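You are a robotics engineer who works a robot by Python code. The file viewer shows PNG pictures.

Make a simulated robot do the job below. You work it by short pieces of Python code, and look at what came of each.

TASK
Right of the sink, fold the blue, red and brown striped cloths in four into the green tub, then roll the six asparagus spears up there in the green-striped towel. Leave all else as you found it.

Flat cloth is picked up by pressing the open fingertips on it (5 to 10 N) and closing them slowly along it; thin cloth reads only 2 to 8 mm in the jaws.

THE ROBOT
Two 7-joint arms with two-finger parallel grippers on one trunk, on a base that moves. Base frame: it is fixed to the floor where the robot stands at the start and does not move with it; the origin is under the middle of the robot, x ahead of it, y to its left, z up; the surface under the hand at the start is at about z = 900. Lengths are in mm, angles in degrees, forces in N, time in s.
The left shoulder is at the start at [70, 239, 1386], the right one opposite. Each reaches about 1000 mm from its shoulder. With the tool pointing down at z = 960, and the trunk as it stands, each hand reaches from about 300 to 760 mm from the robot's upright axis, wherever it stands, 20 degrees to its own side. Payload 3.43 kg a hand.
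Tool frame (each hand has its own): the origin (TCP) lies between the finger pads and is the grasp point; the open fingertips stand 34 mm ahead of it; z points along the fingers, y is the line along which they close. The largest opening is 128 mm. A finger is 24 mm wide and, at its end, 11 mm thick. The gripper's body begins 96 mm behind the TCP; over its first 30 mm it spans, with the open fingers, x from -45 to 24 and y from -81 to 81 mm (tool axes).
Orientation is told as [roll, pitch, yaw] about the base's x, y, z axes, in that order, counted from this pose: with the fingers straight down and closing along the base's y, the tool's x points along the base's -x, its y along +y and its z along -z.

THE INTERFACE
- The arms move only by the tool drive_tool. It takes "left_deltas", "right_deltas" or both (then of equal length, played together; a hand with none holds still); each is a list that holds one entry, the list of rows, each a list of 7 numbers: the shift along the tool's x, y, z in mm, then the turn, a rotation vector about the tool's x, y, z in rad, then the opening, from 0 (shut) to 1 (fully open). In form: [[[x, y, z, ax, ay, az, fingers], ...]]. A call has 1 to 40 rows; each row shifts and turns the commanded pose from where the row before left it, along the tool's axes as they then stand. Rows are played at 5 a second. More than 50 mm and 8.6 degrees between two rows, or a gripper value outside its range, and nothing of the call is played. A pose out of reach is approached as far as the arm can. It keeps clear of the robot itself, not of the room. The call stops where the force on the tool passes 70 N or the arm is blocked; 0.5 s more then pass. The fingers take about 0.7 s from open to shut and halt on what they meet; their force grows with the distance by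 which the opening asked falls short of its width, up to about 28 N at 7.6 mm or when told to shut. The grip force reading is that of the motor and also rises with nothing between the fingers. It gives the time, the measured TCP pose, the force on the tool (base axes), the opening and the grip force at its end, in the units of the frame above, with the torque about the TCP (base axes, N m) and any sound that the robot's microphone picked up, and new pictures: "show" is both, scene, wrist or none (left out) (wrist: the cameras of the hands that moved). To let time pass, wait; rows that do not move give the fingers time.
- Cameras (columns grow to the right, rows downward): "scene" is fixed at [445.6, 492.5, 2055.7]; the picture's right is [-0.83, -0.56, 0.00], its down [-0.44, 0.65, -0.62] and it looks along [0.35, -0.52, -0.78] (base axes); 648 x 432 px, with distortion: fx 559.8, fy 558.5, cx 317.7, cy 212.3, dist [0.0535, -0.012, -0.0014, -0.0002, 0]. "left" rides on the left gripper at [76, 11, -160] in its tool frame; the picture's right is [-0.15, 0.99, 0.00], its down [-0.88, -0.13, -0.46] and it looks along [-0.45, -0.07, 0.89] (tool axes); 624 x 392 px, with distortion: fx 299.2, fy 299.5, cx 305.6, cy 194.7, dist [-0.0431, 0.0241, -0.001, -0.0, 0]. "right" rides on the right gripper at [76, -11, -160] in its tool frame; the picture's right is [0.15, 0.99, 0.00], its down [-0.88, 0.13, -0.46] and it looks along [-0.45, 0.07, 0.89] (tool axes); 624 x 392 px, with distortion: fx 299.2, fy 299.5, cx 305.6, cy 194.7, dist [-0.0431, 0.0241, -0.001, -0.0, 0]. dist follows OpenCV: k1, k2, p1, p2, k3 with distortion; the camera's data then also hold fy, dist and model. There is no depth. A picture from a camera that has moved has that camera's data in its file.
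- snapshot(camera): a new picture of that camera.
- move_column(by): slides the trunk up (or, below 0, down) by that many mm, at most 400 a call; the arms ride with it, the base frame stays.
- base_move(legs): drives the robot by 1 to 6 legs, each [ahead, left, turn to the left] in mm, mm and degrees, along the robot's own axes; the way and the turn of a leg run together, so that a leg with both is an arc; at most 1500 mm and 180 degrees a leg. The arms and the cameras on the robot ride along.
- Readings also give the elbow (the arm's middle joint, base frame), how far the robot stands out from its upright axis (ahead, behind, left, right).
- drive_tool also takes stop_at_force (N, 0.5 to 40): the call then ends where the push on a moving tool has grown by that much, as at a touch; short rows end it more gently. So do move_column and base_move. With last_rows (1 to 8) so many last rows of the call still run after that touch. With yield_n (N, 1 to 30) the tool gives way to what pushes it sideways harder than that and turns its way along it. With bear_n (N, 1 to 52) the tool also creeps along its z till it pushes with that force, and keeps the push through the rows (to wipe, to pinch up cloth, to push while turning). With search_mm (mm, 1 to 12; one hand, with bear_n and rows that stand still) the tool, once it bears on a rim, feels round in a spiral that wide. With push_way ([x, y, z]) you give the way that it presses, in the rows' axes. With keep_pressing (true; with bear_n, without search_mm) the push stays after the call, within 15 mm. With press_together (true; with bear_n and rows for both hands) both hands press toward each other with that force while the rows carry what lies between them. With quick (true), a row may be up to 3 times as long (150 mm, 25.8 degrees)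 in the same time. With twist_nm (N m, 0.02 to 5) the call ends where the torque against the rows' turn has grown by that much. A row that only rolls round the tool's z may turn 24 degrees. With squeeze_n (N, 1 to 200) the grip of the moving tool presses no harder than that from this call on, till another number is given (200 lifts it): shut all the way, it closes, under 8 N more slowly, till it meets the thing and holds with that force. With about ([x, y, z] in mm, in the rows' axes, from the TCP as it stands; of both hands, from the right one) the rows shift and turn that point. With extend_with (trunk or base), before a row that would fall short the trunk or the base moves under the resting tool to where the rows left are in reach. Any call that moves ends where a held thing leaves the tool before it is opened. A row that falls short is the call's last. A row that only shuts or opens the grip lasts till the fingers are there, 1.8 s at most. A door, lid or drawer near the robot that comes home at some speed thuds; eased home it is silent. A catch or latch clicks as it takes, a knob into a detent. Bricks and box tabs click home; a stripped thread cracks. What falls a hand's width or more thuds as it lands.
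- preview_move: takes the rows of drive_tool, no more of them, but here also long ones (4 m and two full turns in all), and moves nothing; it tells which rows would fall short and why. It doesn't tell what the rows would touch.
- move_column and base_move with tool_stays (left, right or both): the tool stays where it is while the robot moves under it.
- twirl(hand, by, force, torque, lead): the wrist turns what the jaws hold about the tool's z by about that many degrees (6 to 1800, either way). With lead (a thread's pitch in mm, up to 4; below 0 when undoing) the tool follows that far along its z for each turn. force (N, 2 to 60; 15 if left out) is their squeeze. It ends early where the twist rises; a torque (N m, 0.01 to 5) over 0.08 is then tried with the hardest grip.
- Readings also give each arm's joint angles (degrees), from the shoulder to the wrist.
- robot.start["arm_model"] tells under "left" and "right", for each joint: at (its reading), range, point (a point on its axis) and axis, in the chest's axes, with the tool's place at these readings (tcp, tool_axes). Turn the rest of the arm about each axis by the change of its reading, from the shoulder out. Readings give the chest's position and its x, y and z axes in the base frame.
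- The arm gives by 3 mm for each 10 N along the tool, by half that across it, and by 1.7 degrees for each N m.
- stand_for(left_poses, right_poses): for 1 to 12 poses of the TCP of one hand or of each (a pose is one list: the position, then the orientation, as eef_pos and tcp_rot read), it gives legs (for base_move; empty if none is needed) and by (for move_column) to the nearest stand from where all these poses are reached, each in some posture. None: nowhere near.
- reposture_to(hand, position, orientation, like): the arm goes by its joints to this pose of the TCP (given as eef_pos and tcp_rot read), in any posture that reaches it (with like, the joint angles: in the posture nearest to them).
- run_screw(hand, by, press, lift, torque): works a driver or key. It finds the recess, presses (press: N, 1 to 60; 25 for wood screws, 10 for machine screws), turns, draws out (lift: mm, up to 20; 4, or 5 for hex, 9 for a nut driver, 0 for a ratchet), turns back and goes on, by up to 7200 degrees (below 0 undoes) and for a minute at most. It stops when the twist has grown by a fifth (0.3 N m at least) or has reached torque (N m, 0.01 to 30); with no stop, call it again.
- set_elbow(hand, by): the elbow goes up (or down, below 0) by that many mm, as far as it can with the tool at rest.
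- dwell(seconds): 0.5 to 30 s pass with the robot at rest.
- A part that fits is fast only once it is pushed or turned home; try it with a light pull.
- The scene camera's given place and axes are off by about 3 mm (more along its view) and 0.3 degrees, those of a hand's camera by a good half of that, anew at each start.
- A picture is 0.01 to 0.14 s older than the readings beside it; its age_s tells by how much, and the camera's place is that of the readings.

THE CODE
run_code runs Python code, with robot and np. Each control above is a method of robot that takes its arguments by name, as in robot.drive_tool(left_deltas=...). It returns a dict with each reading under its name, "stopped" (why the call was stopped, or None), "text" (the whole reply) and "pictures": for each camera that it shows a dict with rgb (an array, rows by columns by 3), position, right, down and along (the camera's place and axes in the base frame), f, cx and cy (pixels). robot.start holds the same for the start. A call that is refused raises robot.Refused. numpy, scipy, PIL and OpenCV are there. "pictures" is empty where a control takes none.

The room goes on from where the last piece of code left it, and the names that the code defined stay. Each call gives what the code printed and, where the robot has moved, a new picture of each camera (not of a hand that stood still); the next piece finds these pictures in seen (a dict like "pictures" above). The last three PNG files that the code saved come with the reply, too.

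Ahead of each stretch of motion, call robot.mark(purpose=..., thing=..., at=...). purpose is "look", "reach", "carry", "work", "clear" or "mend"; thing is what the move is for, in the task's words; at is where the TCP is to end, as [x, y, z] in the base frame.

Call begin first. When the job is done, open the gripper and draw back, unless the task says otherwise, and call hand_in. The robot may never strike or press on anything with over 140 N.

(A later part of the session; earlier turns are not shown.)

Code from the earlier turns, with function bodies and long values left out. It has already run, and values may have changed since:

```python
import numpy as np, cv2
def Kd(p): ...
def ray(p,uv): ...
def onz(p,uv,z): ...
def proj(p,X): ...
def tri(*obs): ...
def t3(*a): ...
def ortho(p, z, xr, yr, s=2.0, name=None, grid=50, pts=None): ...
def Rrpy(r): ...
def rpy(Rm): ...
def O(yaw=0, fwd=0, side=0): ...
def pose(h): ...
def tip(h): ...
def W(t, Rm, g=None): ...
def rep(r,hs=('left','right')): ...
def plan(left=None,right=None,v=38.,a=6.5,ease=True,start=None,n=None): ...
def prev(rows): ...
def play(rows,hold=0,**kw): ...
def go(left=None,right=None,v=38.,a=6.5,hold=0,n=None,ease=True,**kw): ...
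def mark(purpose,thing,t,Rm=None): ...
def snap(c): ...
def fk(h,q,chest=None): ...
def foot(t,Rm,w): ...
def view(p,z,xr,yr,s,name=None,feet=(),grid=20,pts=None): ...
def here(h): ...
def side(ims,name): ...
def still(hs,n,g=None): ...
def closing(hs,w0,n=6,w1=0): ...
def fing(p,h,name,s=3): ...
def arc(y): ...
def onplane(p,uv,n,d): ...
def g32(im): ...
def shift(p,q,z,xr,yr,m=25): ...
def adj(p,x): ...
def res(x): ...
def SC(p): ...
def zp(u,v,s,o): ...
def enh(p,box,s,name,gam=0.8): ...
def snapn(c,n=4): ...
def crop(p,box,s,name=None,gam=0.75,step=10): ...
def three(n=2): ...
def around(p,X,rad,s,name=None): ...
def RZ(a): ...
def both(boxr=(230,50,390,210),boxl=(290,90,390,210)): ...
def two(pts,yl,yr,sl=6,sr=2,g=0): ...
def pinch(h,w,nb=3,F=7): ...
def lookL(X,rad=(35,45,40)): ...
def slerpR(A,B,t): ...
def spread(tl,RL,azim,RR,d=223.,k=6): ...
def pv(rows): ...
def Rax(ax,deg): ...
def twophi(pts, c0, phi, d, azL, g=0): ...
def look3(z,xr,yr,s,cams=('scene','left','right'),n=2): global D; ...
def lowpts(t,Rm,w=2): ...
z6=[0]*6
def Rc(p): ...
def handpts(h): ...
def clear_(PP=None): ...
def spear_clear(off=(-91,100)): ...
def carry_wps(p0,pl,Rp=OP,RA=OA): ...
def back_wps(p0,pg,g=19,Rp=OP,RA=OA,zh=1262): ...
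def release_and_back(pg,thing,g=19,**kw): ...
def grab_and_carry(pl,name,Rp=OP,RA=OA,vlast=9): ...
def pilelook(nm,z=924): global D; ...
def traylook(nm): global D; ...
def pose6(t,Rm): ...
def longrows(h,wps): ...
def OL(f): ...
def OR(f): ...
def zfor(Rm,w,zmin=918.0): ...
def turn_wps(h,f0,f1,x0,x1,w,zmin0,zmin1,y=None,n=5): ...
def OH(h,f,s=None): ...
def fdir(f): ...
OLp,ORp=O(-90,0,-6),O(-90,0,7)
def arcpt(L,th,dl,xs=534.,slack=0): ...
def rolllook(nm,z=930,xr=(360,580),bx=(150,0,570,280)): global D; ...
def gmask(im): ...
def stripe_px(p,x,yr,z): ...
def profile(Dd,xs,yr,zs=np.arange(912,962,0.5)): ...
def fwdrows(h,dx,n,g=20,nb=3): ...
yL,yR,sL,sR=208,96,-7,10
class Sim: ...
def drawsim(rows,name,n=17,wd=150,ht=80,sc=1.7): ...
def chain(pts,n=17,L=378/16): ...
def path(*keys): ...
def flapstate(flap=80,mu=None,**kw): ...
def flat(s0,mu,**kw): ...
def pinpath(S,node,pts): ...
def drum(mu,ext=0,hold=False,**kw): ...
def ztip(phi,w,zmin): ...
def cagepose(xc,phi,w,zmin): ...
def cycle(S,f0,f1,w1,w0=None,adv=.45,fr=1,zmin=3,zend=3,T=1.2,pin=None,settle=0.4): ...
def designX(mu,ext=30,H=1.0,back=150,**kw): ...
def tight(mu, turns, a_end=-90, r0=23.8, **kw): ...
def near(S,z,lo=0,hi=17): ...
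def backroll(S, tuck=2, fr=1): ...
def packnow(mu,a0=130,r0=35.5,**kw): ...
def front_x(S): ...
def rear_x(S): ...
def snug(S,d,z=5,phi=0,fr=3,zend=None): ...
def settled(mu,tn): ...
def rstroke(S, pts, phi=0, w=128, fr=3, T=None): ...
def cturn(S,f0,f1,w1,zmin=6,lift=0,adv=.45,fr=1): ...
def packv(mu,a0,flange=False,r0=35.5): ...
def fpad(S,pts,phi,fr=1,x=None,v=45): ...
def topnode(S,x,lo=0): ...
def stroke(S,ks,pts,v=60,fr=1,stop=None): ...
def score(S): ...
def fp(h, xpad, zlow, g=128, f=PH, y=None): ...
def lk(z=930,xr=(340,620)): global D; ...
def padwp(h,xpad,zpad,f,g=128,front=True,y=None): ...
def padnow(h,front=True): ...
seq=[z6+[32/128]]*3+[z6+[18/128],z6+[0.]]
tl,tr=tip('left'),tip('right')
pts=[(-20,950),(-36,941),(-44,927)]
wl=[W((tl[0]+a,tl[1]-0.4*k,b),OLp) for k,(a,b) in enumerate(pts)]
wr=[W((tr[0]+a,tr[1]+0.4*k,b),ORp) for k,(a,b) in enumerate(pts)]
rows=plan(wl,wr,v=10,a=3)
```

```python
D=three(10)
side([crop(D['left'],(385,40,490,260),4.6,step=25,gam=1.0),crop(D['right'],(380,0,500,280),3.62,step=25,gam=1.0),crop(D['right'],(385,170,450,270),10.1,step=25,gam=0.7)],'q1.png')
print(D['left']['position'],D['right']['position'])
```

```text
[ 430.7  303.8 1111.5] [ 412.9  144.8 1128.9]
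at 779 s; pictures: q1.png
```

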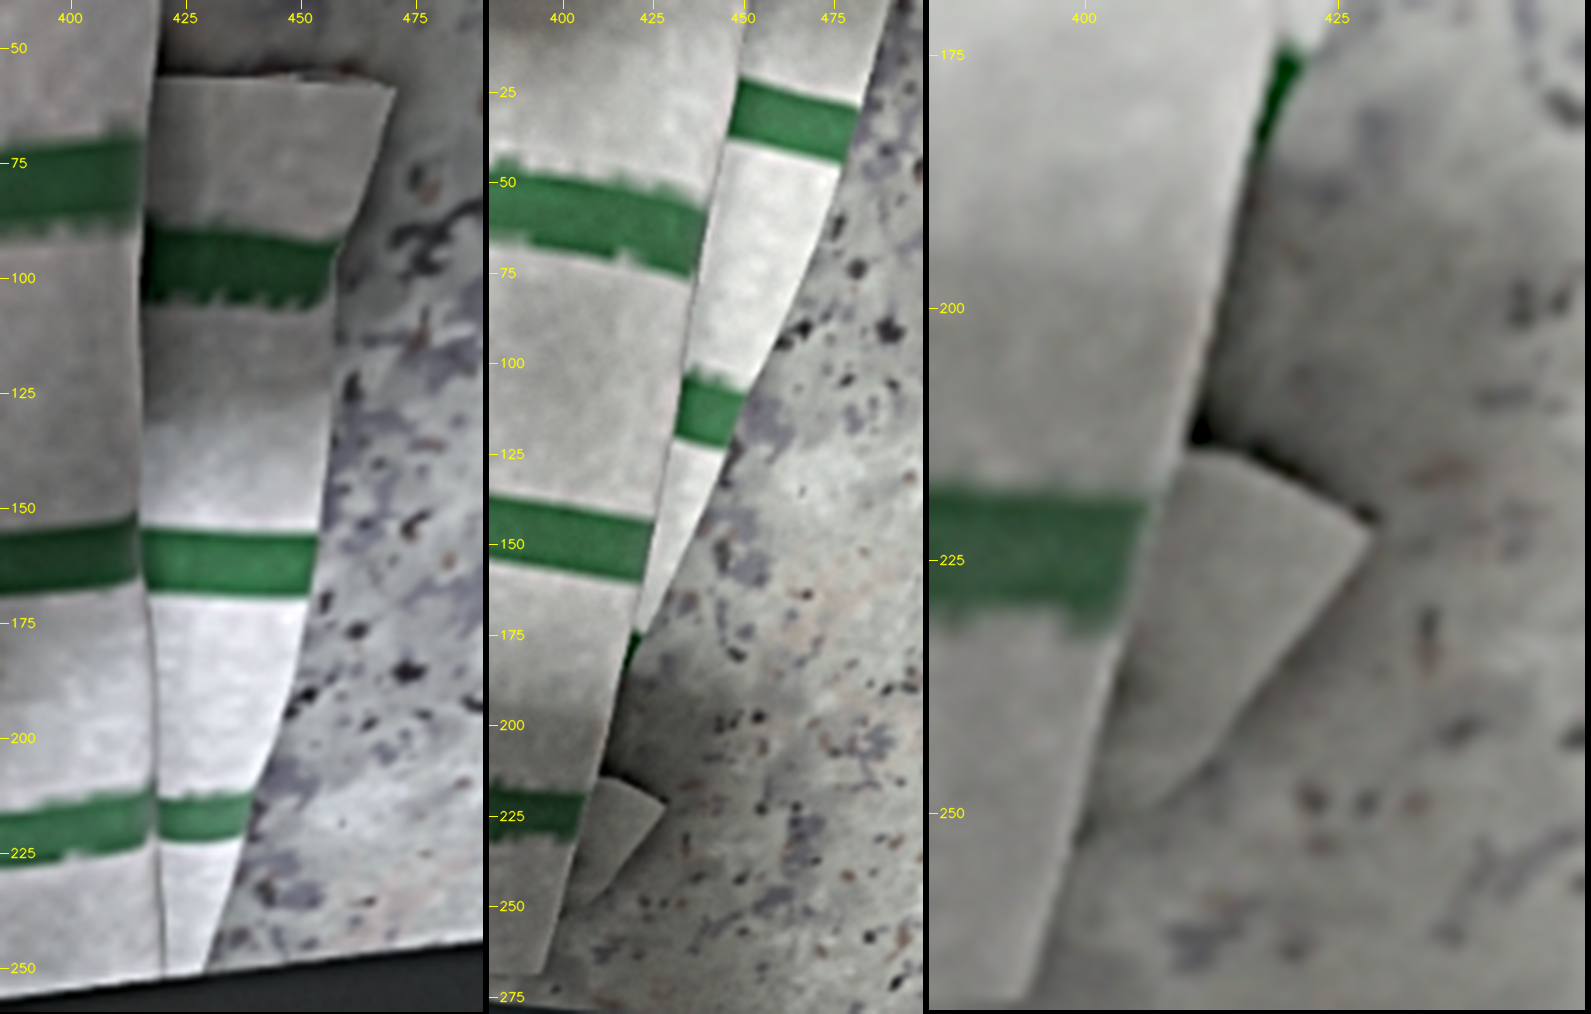

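```python
tl,tr=tip('left'),tip('right')
wl=[W(tl+[-3,0,1],OLp,16),W(tl+[-7,0,22],OLp,22),W((430,yL,975),OLp,20),W((485,yL,982),OL(-3),4),W((516,yL,966),OL(-6),2)]
wr=[W(tr+[-3,0,1],ORp,16),W(tr+[-7,0,22],ORp,22),W((433,yR+3,975),ORp,20),W((490,yR+6,982),OR(-3),4),W((523,yR+8,966),OR(-6),2)]
rows=plan(wl,wr,v=[1.5,12,22,26,18],a=3)
print(pv(rows),clear_())
mark('reach','green-striped towel roll',wl[-1][0],wl[-1][1])
r=play(rows)
lk(922,(340,620))
```

```text
n=12 every row is in reach {}
t 781.6 stopped: None
  left tip [515.6 208.  965.4] rpy [-6.0, -7.0, -90.0] F [-0.1, -0.4, 0.1] w 0.0 gf 21.6 q [70, 44, -99, 106, 78, -69, -28] elb [378.0, 516.0, 1345.0]
  right tip [522.5 103.4 966.2] rpy [-5.9, 9.8, -90.5] F [-0.1, 0.0, -0.1] w 0.0 gf 22.2 q [84, 3, -118, 87, -88, 52, -8] elb [495.0, -235.0, 1399.0]
  | left joints allow a turn about the tool's z of: [140.0, -200.0]
  | right joints allow a turn about the tool's z of: [180.0, -160.0]
at 782 s; pictures: scene, right, left, pa.png, q1.png
```

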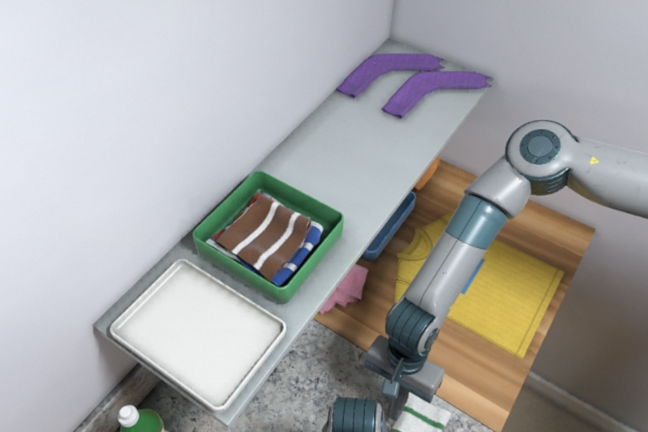

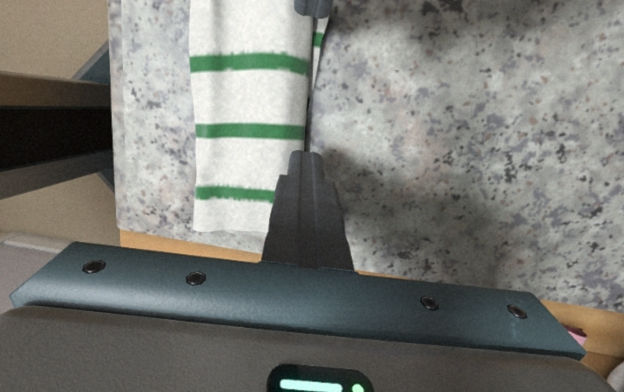

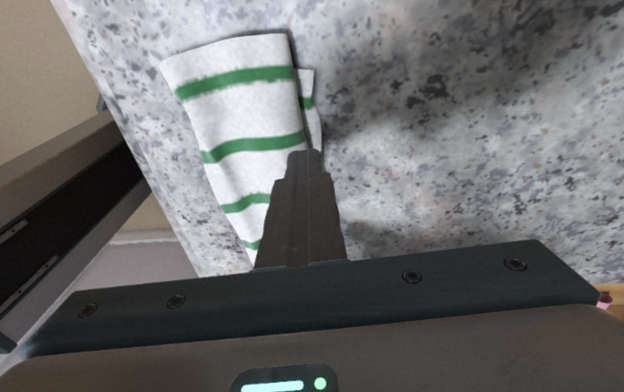

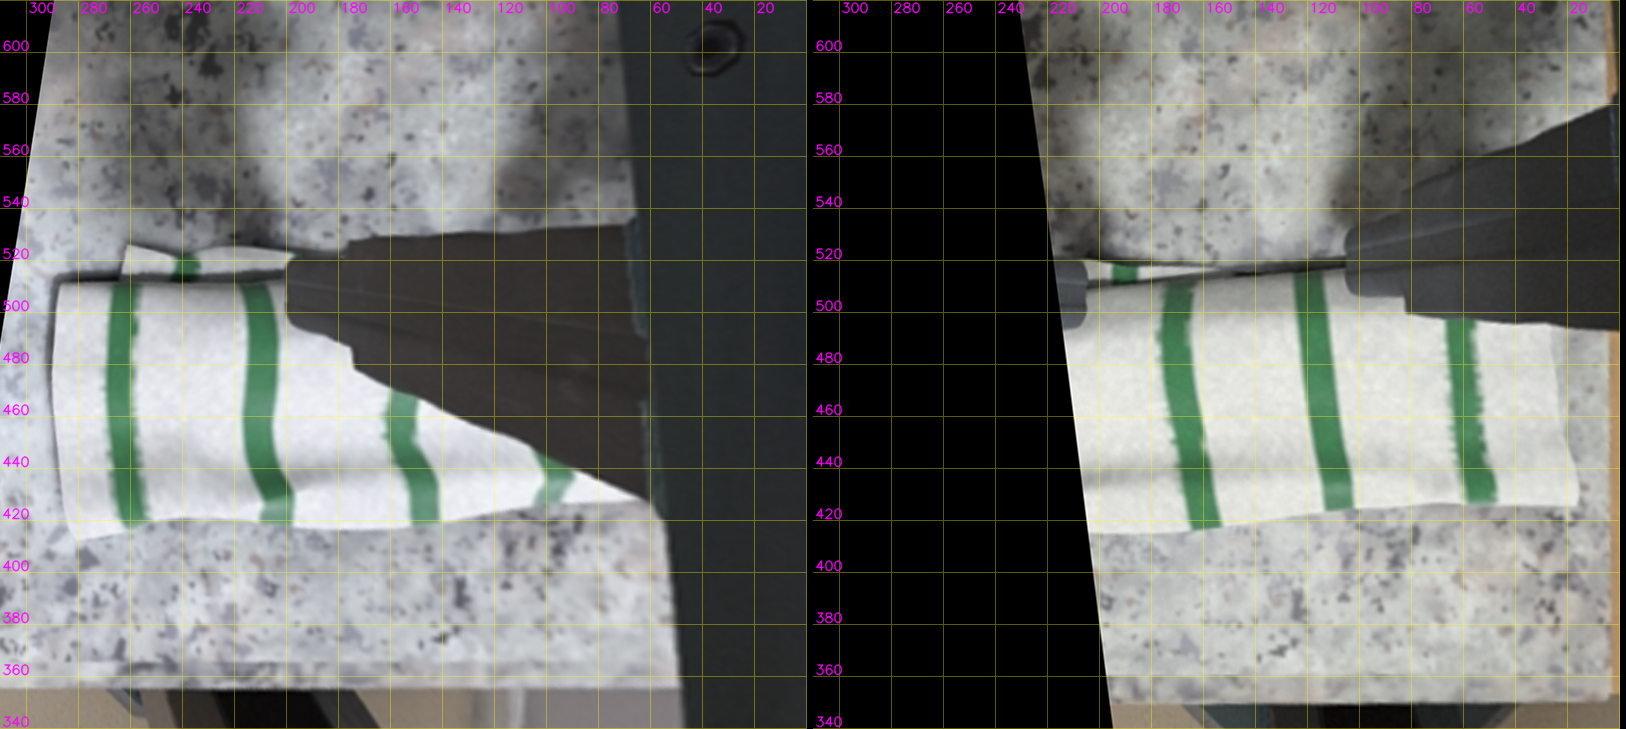

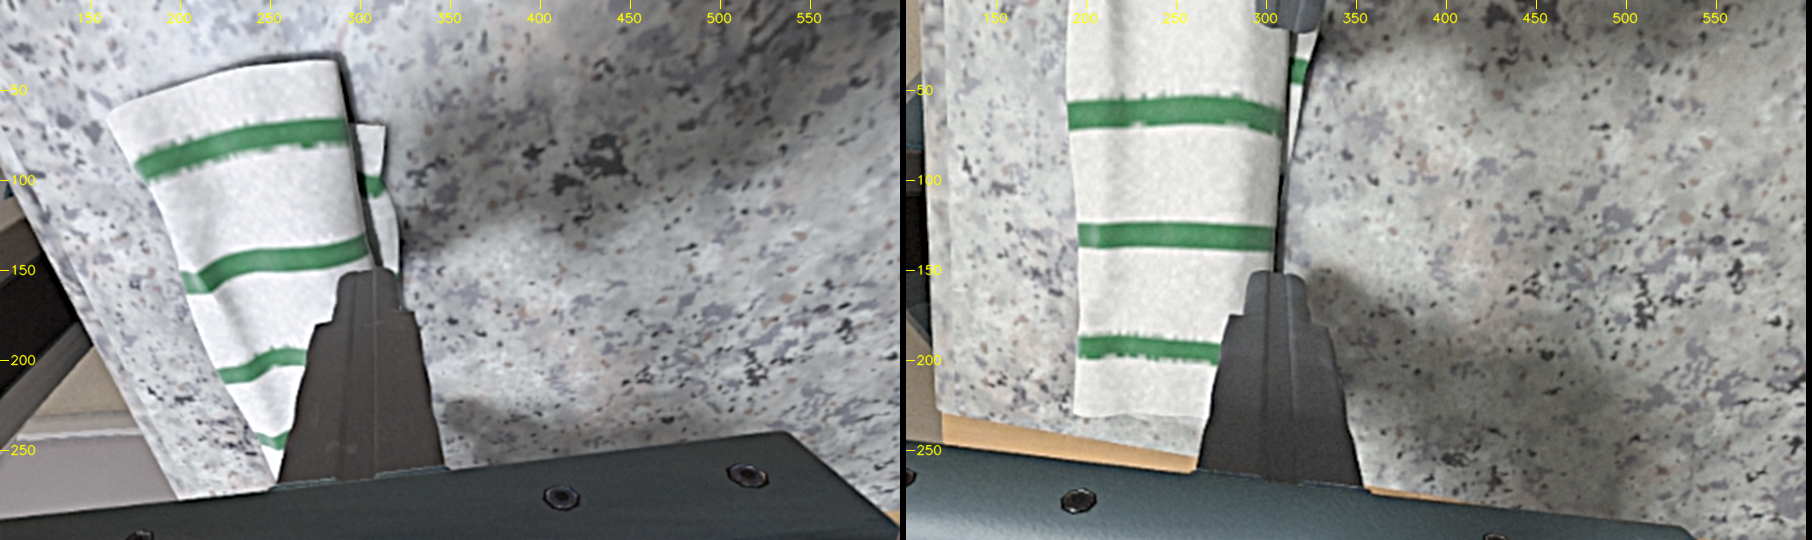

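```python
yR=104
def cw(h,x,zlow,f=-6,g=0,y=None):
    Rm=OH(h,f);return W((x,y or (yL if h=='left' else yR),zfor(Rm,g,zlow)),Rm,g)
X0={'left':525,'right':530}
wp={h:[cw(h,X0[h]+3,940),cw(h,X0[h]+2,921),cw(h,X0[h]-8,920.3),cw(h,X0[h]-27,923)] for h in X0}
rows=plan(wp['left'],wp['right'],v=[14,9,6,6],a=3)
print(pv(rows),clear_())
mark('work','green-striped towel roll',wp['left'][-1][0],wp['left'][-1][1])
r=play(rows)
lk(920,(340,620))
```

```text
n=11 every row is in reach {}
t 784.2 stopped: None
  left tip [499.1 208.6 925.4] rpy [-5.9, -7.0, -90.0] F [0.8, -0.5, -0.6] w 0.0 gf 22.1 q [67, 44, -101, 105, 75, -66, -27] elb [372.0, 514.0, 1325.0]
  right tip [503.9 103.9 926. ] rpy [-5.8, 9.7, -90.1] F [1.4, 0.5, -0.7] w 0.0 gf 21.7 q [80, 2, -120, 86, -92, 50, -6] elb [490.0, -229.0, 1370.0]
  | left joints allow a turn about the tool's z of: [140.0, -200.0]
  | right joints allow a turn about the tool's z of: [180.0, -160.0]
at 784 s; pictures: scene, right, left, pa.png, q1.png
```

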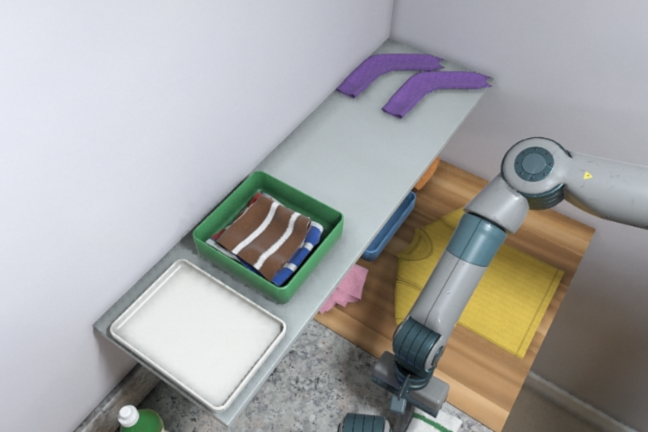

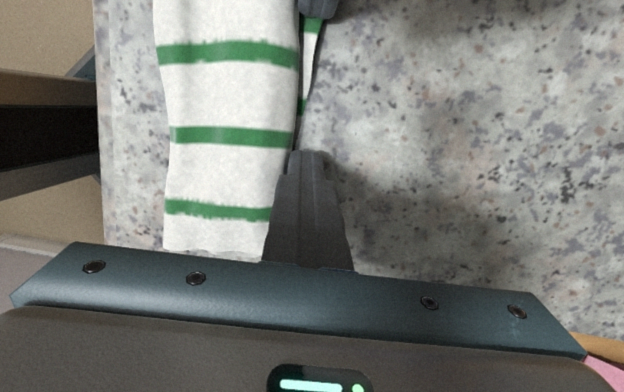

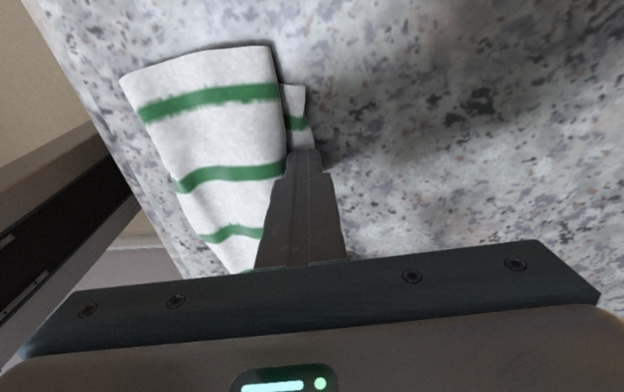

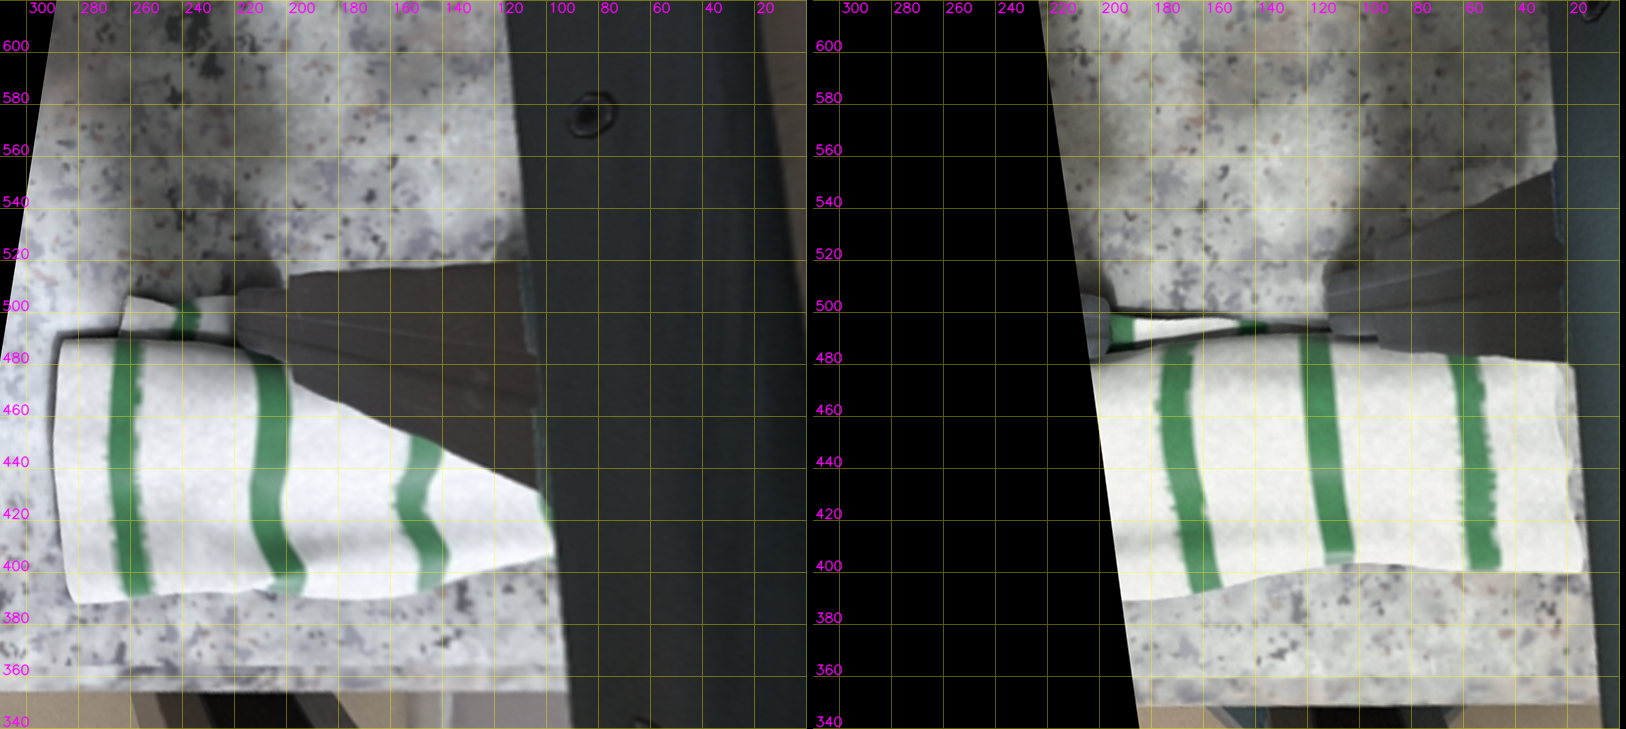

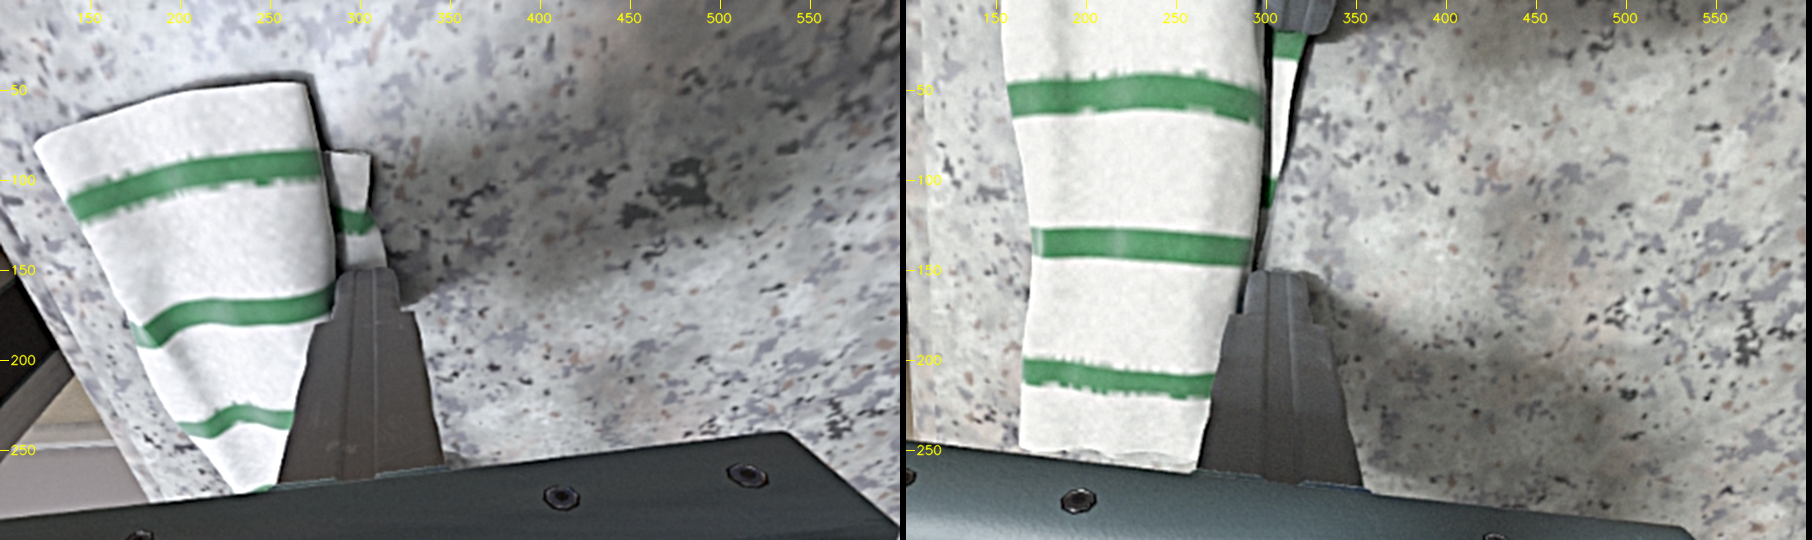

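```python
RL,RR=O(-90,0,-11),O(-90,0,13)
wl=[W((504,214,926),O(-90,-4,-8),0),W((503,232,925.5),O(-90,-1,-10.5),0),W((499,238,zfor(RL,0,918.8)),RL,0)]
wr=[W((509,116,927),O(-90,-4,10.5),0),W((505,150,926),O(-90,-1,12.5),0),W((499,160,zfor(RR,0,918.8)),RR,0)]
rows=plan(wl,wr,v=[9,14,7],a=3)
print(pv(rows),clear_())
mark('reach','green-striped towel',wl[-1][0],wl[-1][1])
r=play(rows)
def vrows(h,d,n,g,nb=0):
    v=pose(h)[1].T@np.array(d,float);return [z6+[g/128]]*nb+[[float(v[0]),float(v[1]),float(v[2]),0,0,0,g/128]]*n
rows={h:vrows(h,(10,1.2,0),4,0,nb=3) for h in X0}
mark('work','green-striped towel',tip('left')+[120,14,0],RL)
r=play(rows,bear_n=5)
lk(920,(380,660))
```

```text
n=8 every row is in reach {}
t 786.5 stopped: None
  left tip [498.6 237.7 921.6] rpy [-0.2, -10.8, -90.2] F [0.2, -0.8, -0.5] w 0.0 gf 22.1 q [65, 51, -100, 109, 69, -59, -28] elb [335.0, 551.0, 1328.0]
  right tip [498.9 160.1 921.9] rpy [-0.3, 13.2, -89.6] F [1.7, 0.0, 0.5] w 0.0 gf 22.3 q [80, -3, -122, 86, -101, 46, 5] elb [487.0, -191.0, 1366.0]
  | left joints allow a turn about the tool's z of: [150.0, -210.0]
  | right joints allow a turn about the tool's z of: [210.0, -170.0]
t 788.4 stopped: None
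  left tip [537.3 240.8 919. ] rpy [-0.3, -10.9, -90.3] F [-1.6, -0.8, 5.0] w 0.0 gf 21.9 q [66, 48, -99, 101, 74, -59, -35] elb [350.0, 537.0, 1326.0]
  right tip [536.8 165.8 917. ] rpy [-0.7, 13.1, -89.7] F [-3.8, -2.5, 5.3] w 0.0 gf 22.0 q [78, -4, -119, 77, -94, 47, -6] elb [483.0, -183.0, 1354.0]
  | left joints allow a turn about the tool's z of: [140.0, -210.0]
  | right joints allow a turn about the tool's z of: [180.0, -160.0]
at 789 s; pictures: scene, right, left, pa.png, q1.png
```

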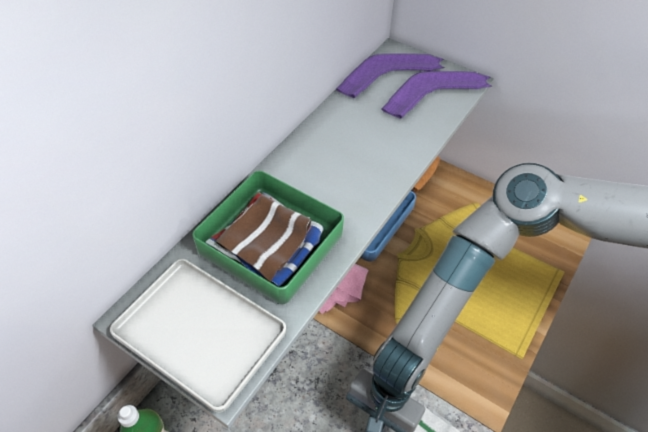

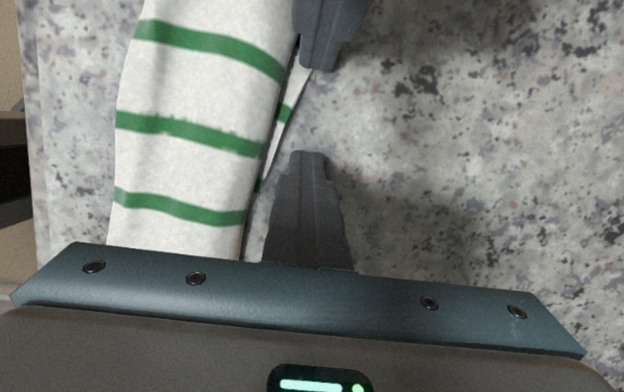

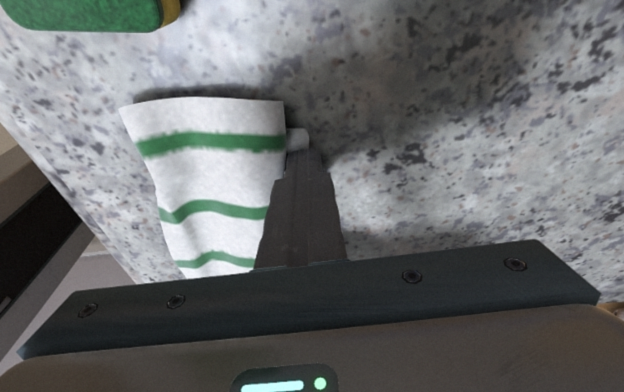

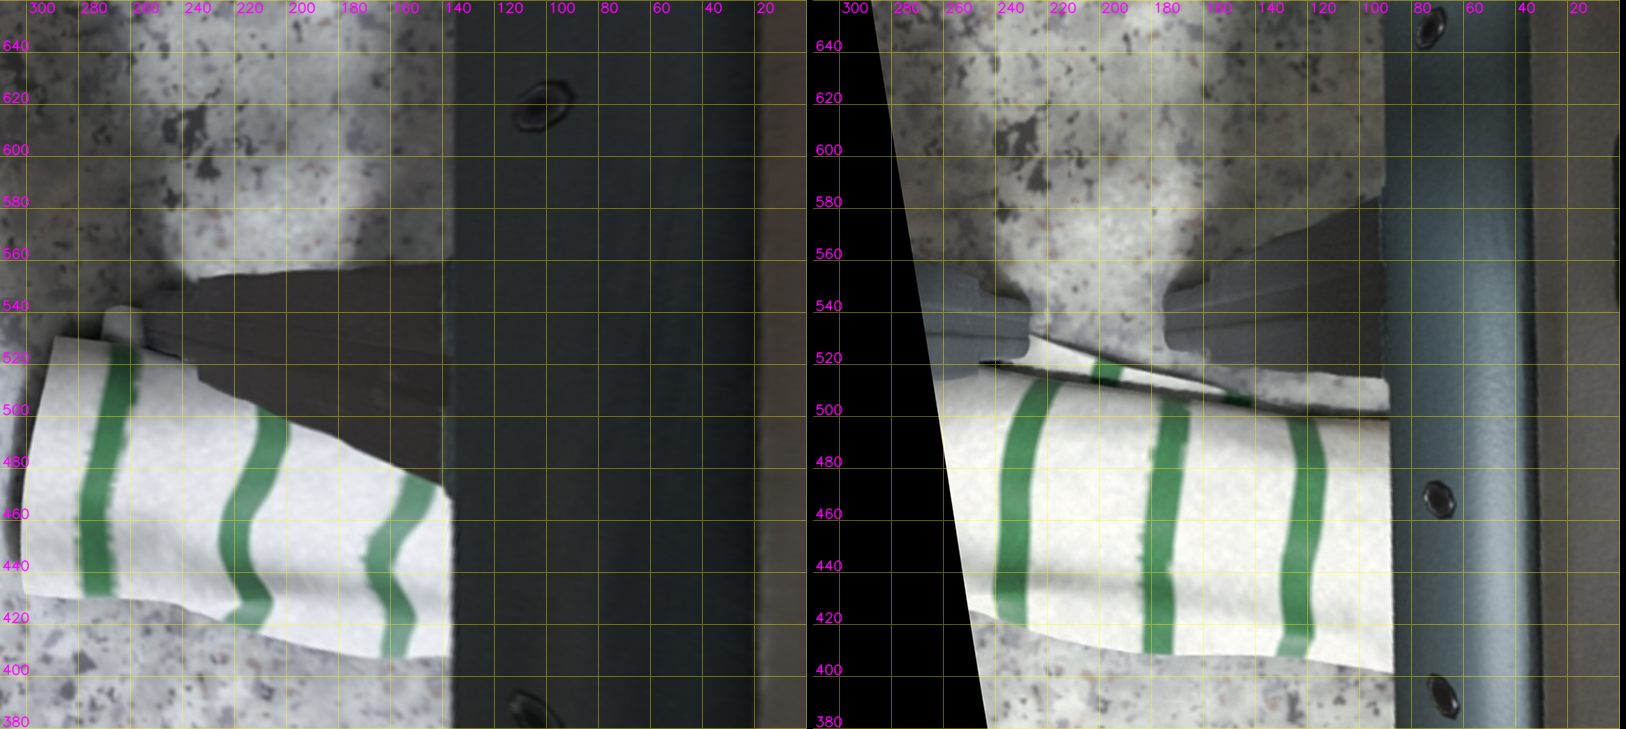

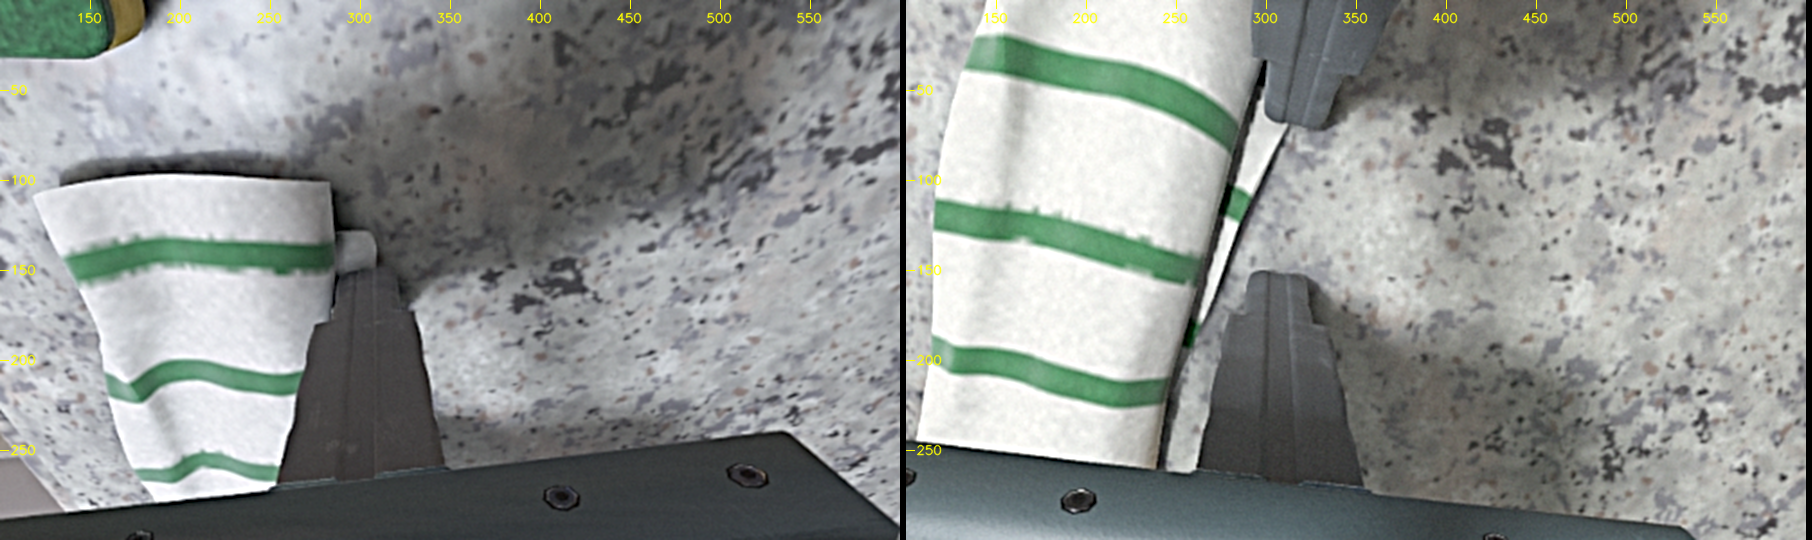

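```python
tr=tip('right')
wr=[W(tr+[1,-3,14],O(-90,0,13),0),W((525,140,968),OR(0),0),W((440,100,978),OR(0),0),W((384,86,962),OR(0),0),W((380,85,935),OR(0),0),W((383,85,zfor(OR(0),0,919.5)),OR(0),0)]
rows=plan(None,wr,v=[14,28,34,28,18,10],a=3)
print(pv(rows),clear_())
mark('mend','green-striped towel roll',(494,92,922),OR(0))
r=play(rows)
rows={'left':vrows('left',(0,0,0),3,0)+vrows('left',(9.4,0.9,0),8,0),'right':vrows('right',(10.2,0,0),3,0)+vrows('right',(10,0.9,0),8,0)}
print(pv(rows))
r=play(rows)
lk(920,(440,720))
```

```text
n=12 every row is in reach {}
t 791.4 stopped: None
  right tip [383.9  86.2 918.2] rpy [0.6, 10.4, -90.0] F [0.3, 0.5, 0.1] w 0.0 gf 22.1 q [79, 2, -126, 111, -123, 52, 32] elb [488.0, -230.0, 1361.0]
  | right joints allow a turn about the tool's z of: [200.0, -230.0]
n=11 every row is in reach
t 794.3 stopped: None
  left tip [613.2 248.3 919.1] rpy [-0.3, -10.9, -90.2] F [-0.8, -0.6, 3.9] w 0.0 gf 21.6 q [67, 42, -96, 86, 82, -60, -46] elb [379.0, 505.0, 1322.0]
  right tip [494.4  93.4 918.3] rpy [0.5, 10.3, -90.0] F [0.4, 0.2, 0.0] w 0.0 gf 21.4 q [83, 2, -126, 94, -105, 45, 10] elb [493.0, -231.0, 1384.0]
  | left joints allow a turn about the tool's z of: [120.0, -220.0]
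  | right joints allow a turn about the tool's z of: [210.0, -180.0]
at 794 s; pictures: scene, right, left, pa.png, q1.png
```

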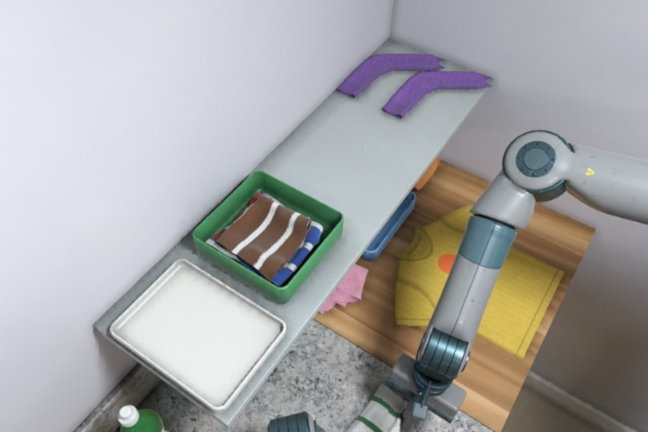

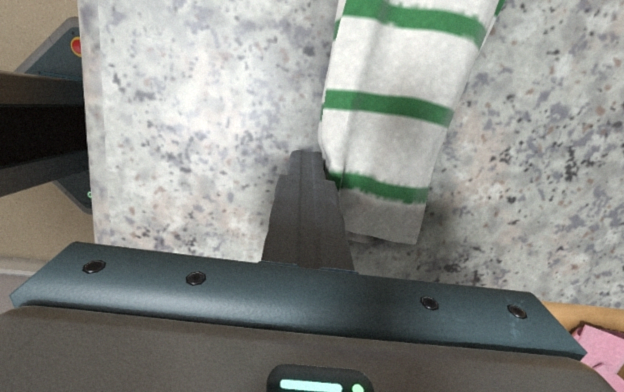

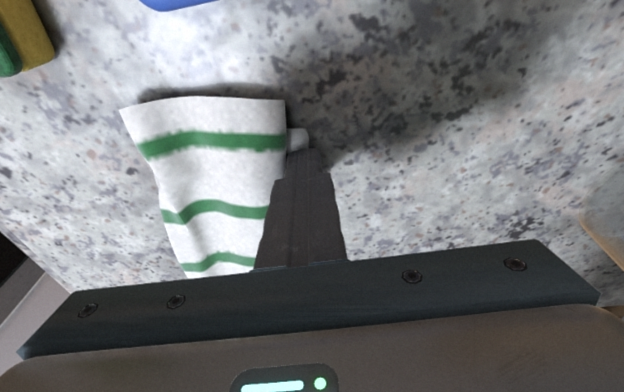

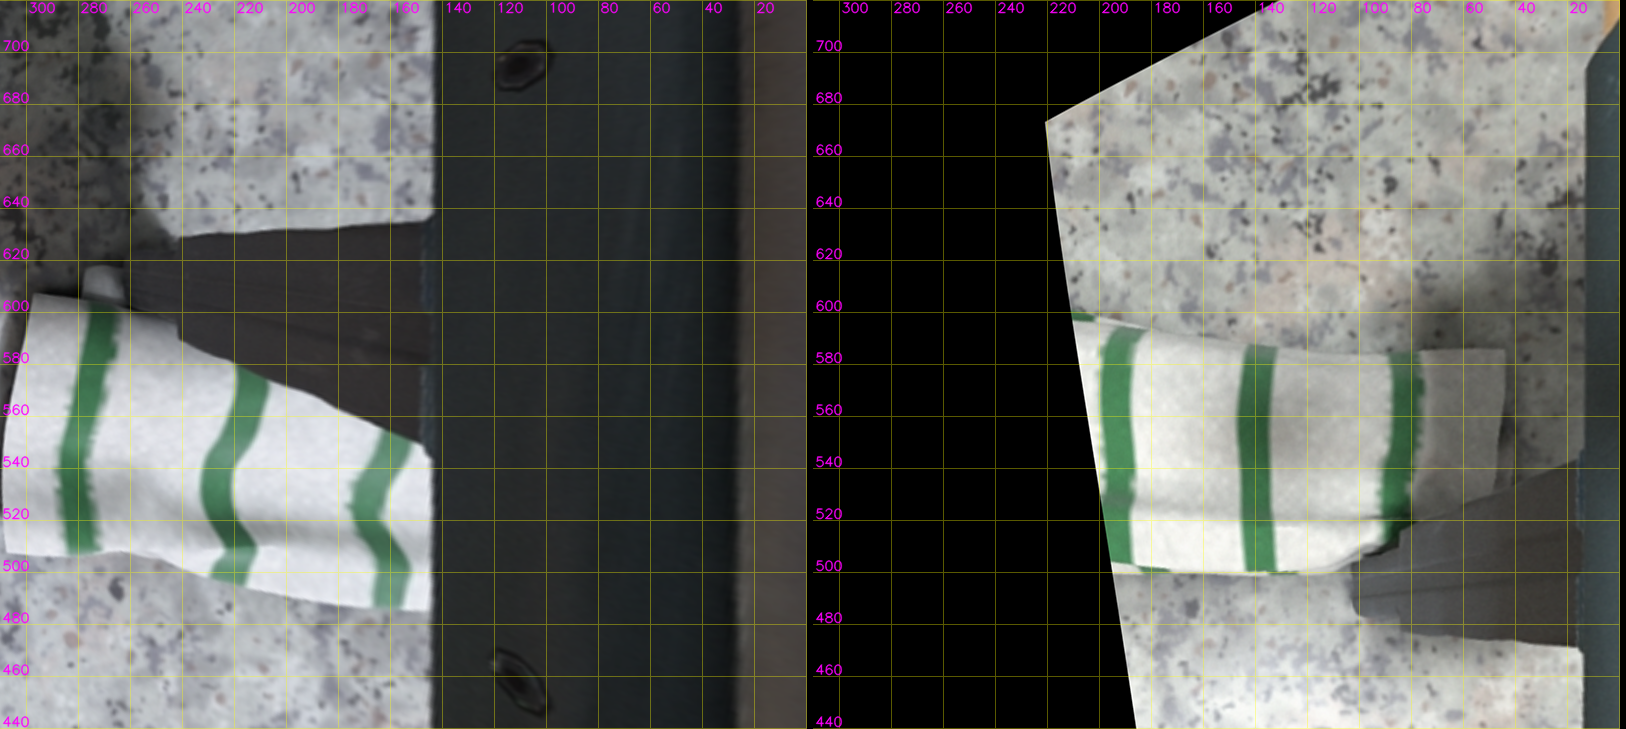

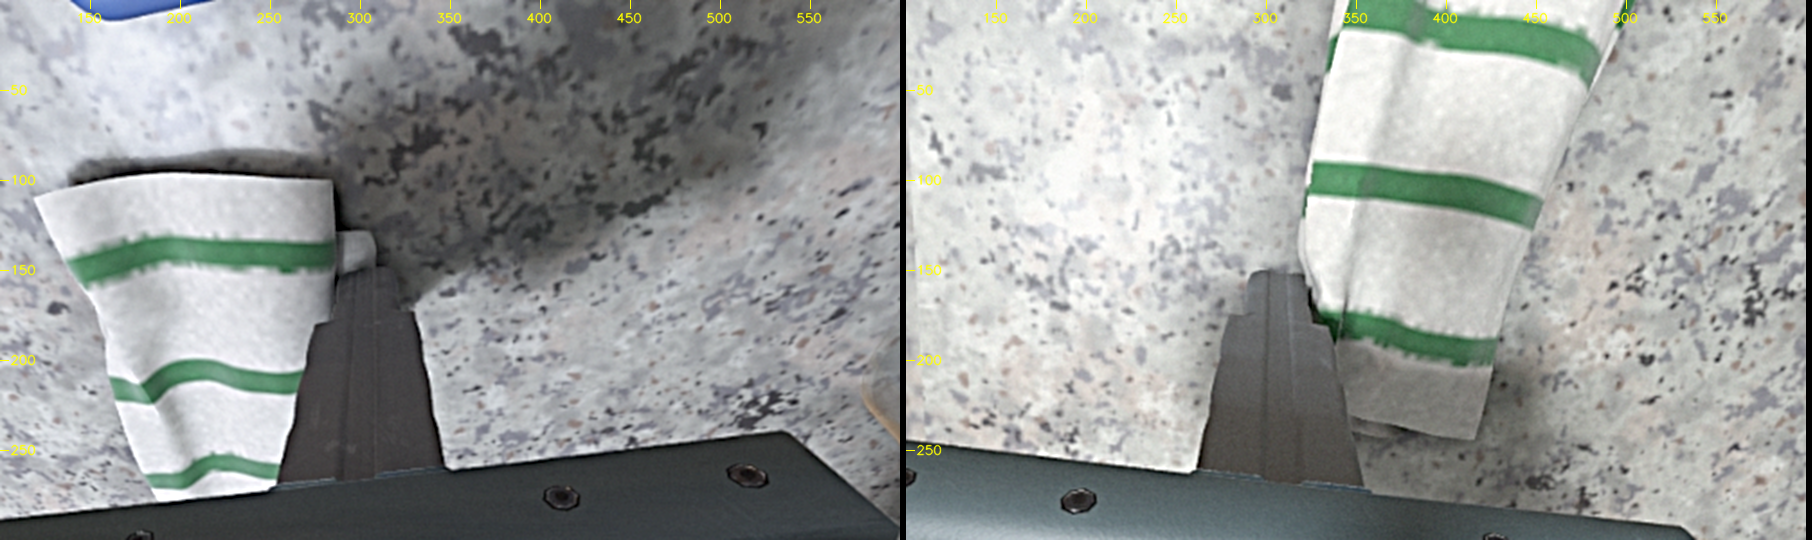

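```python
yL,yR=228,118
tl,tr=tip('left'),tip('right')
wl=[W(tl+[1,0,10],O(-90,0,-11),0),W((612,244,950),O(-90,0,-10),10),W((600,236,968),O(-90,0,-8),24),W((578,yL,962),OLp,32)]
wr=[W(tr+[-5,0,10],OR(0),0),W((484,96,962),OR(0),10),W((525,108,976),O(-90,0,8),24),W((565,yR,962),ORp,32)]
rows=plan(wl,wr,v=[10,22,26,22],a=3)
print(pv(rows),clear_())
mark('reach','green-striped towel roll',wl[-1][0],wl[-1][1])
r=play(rows)
def lk(z=930,xr=(340,620),yr=(0,320)):
    global D
    D=three(4)
    side([view(D[c],z,xr,yr,2.6,grid=20) for c in('left','right')],'pa.png')
    side([crop(D['left'],(100,0,600,300),1.8,step=50,gam=0.8),crop(D['right'],(100,0,600,300),1.8,step=50,gam=0.8)],'q1.png')
lk(930,(440,680))
print(profile(D,range(500,600,5),(165,205)))
```

```text
n=8 every row is in reach {('left', 'shelf'): (26, 0), ('left', 'tray'): (43, 0)}
t 796.8 stopped: None
  left tip [578.7 229.3 959.8] rpy [0.1, -5.9, -89.7] F [0.8, 0.1, -0.5] w 33.0 gf 0.1 q [71, 43, -98, 99, 75, -66, -32] elb [384.0, 510.0, 1348.0]
  right tip [565.4 118.  961.7] rpy [-0.1, 7.1, -90.1] F [0.0, 0.3, 0.1] w 30.4 gf 0.0 q [85, -2, -121, 80, -89, 52, -7] elb [494.0, -200.0, 1407.0]
  | left joints allow a turn about the tool's z of: [140.0, -210.0]
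  | right joints allow a turn about the tool's z of: [180.0, -160.0]
[(555, 940.0, 186.0), (560, 941.7, 185.6), (565, 942.8, 185.2), (570, 943.6, 185.1), (575, 942.6, 184.6), (580, 940.9, 183.0), (585, 938.4, 182.4), (590, 959.2, 200.3)]
at 797 s; pictures: scene, right, left, pa.png, q1.png
```

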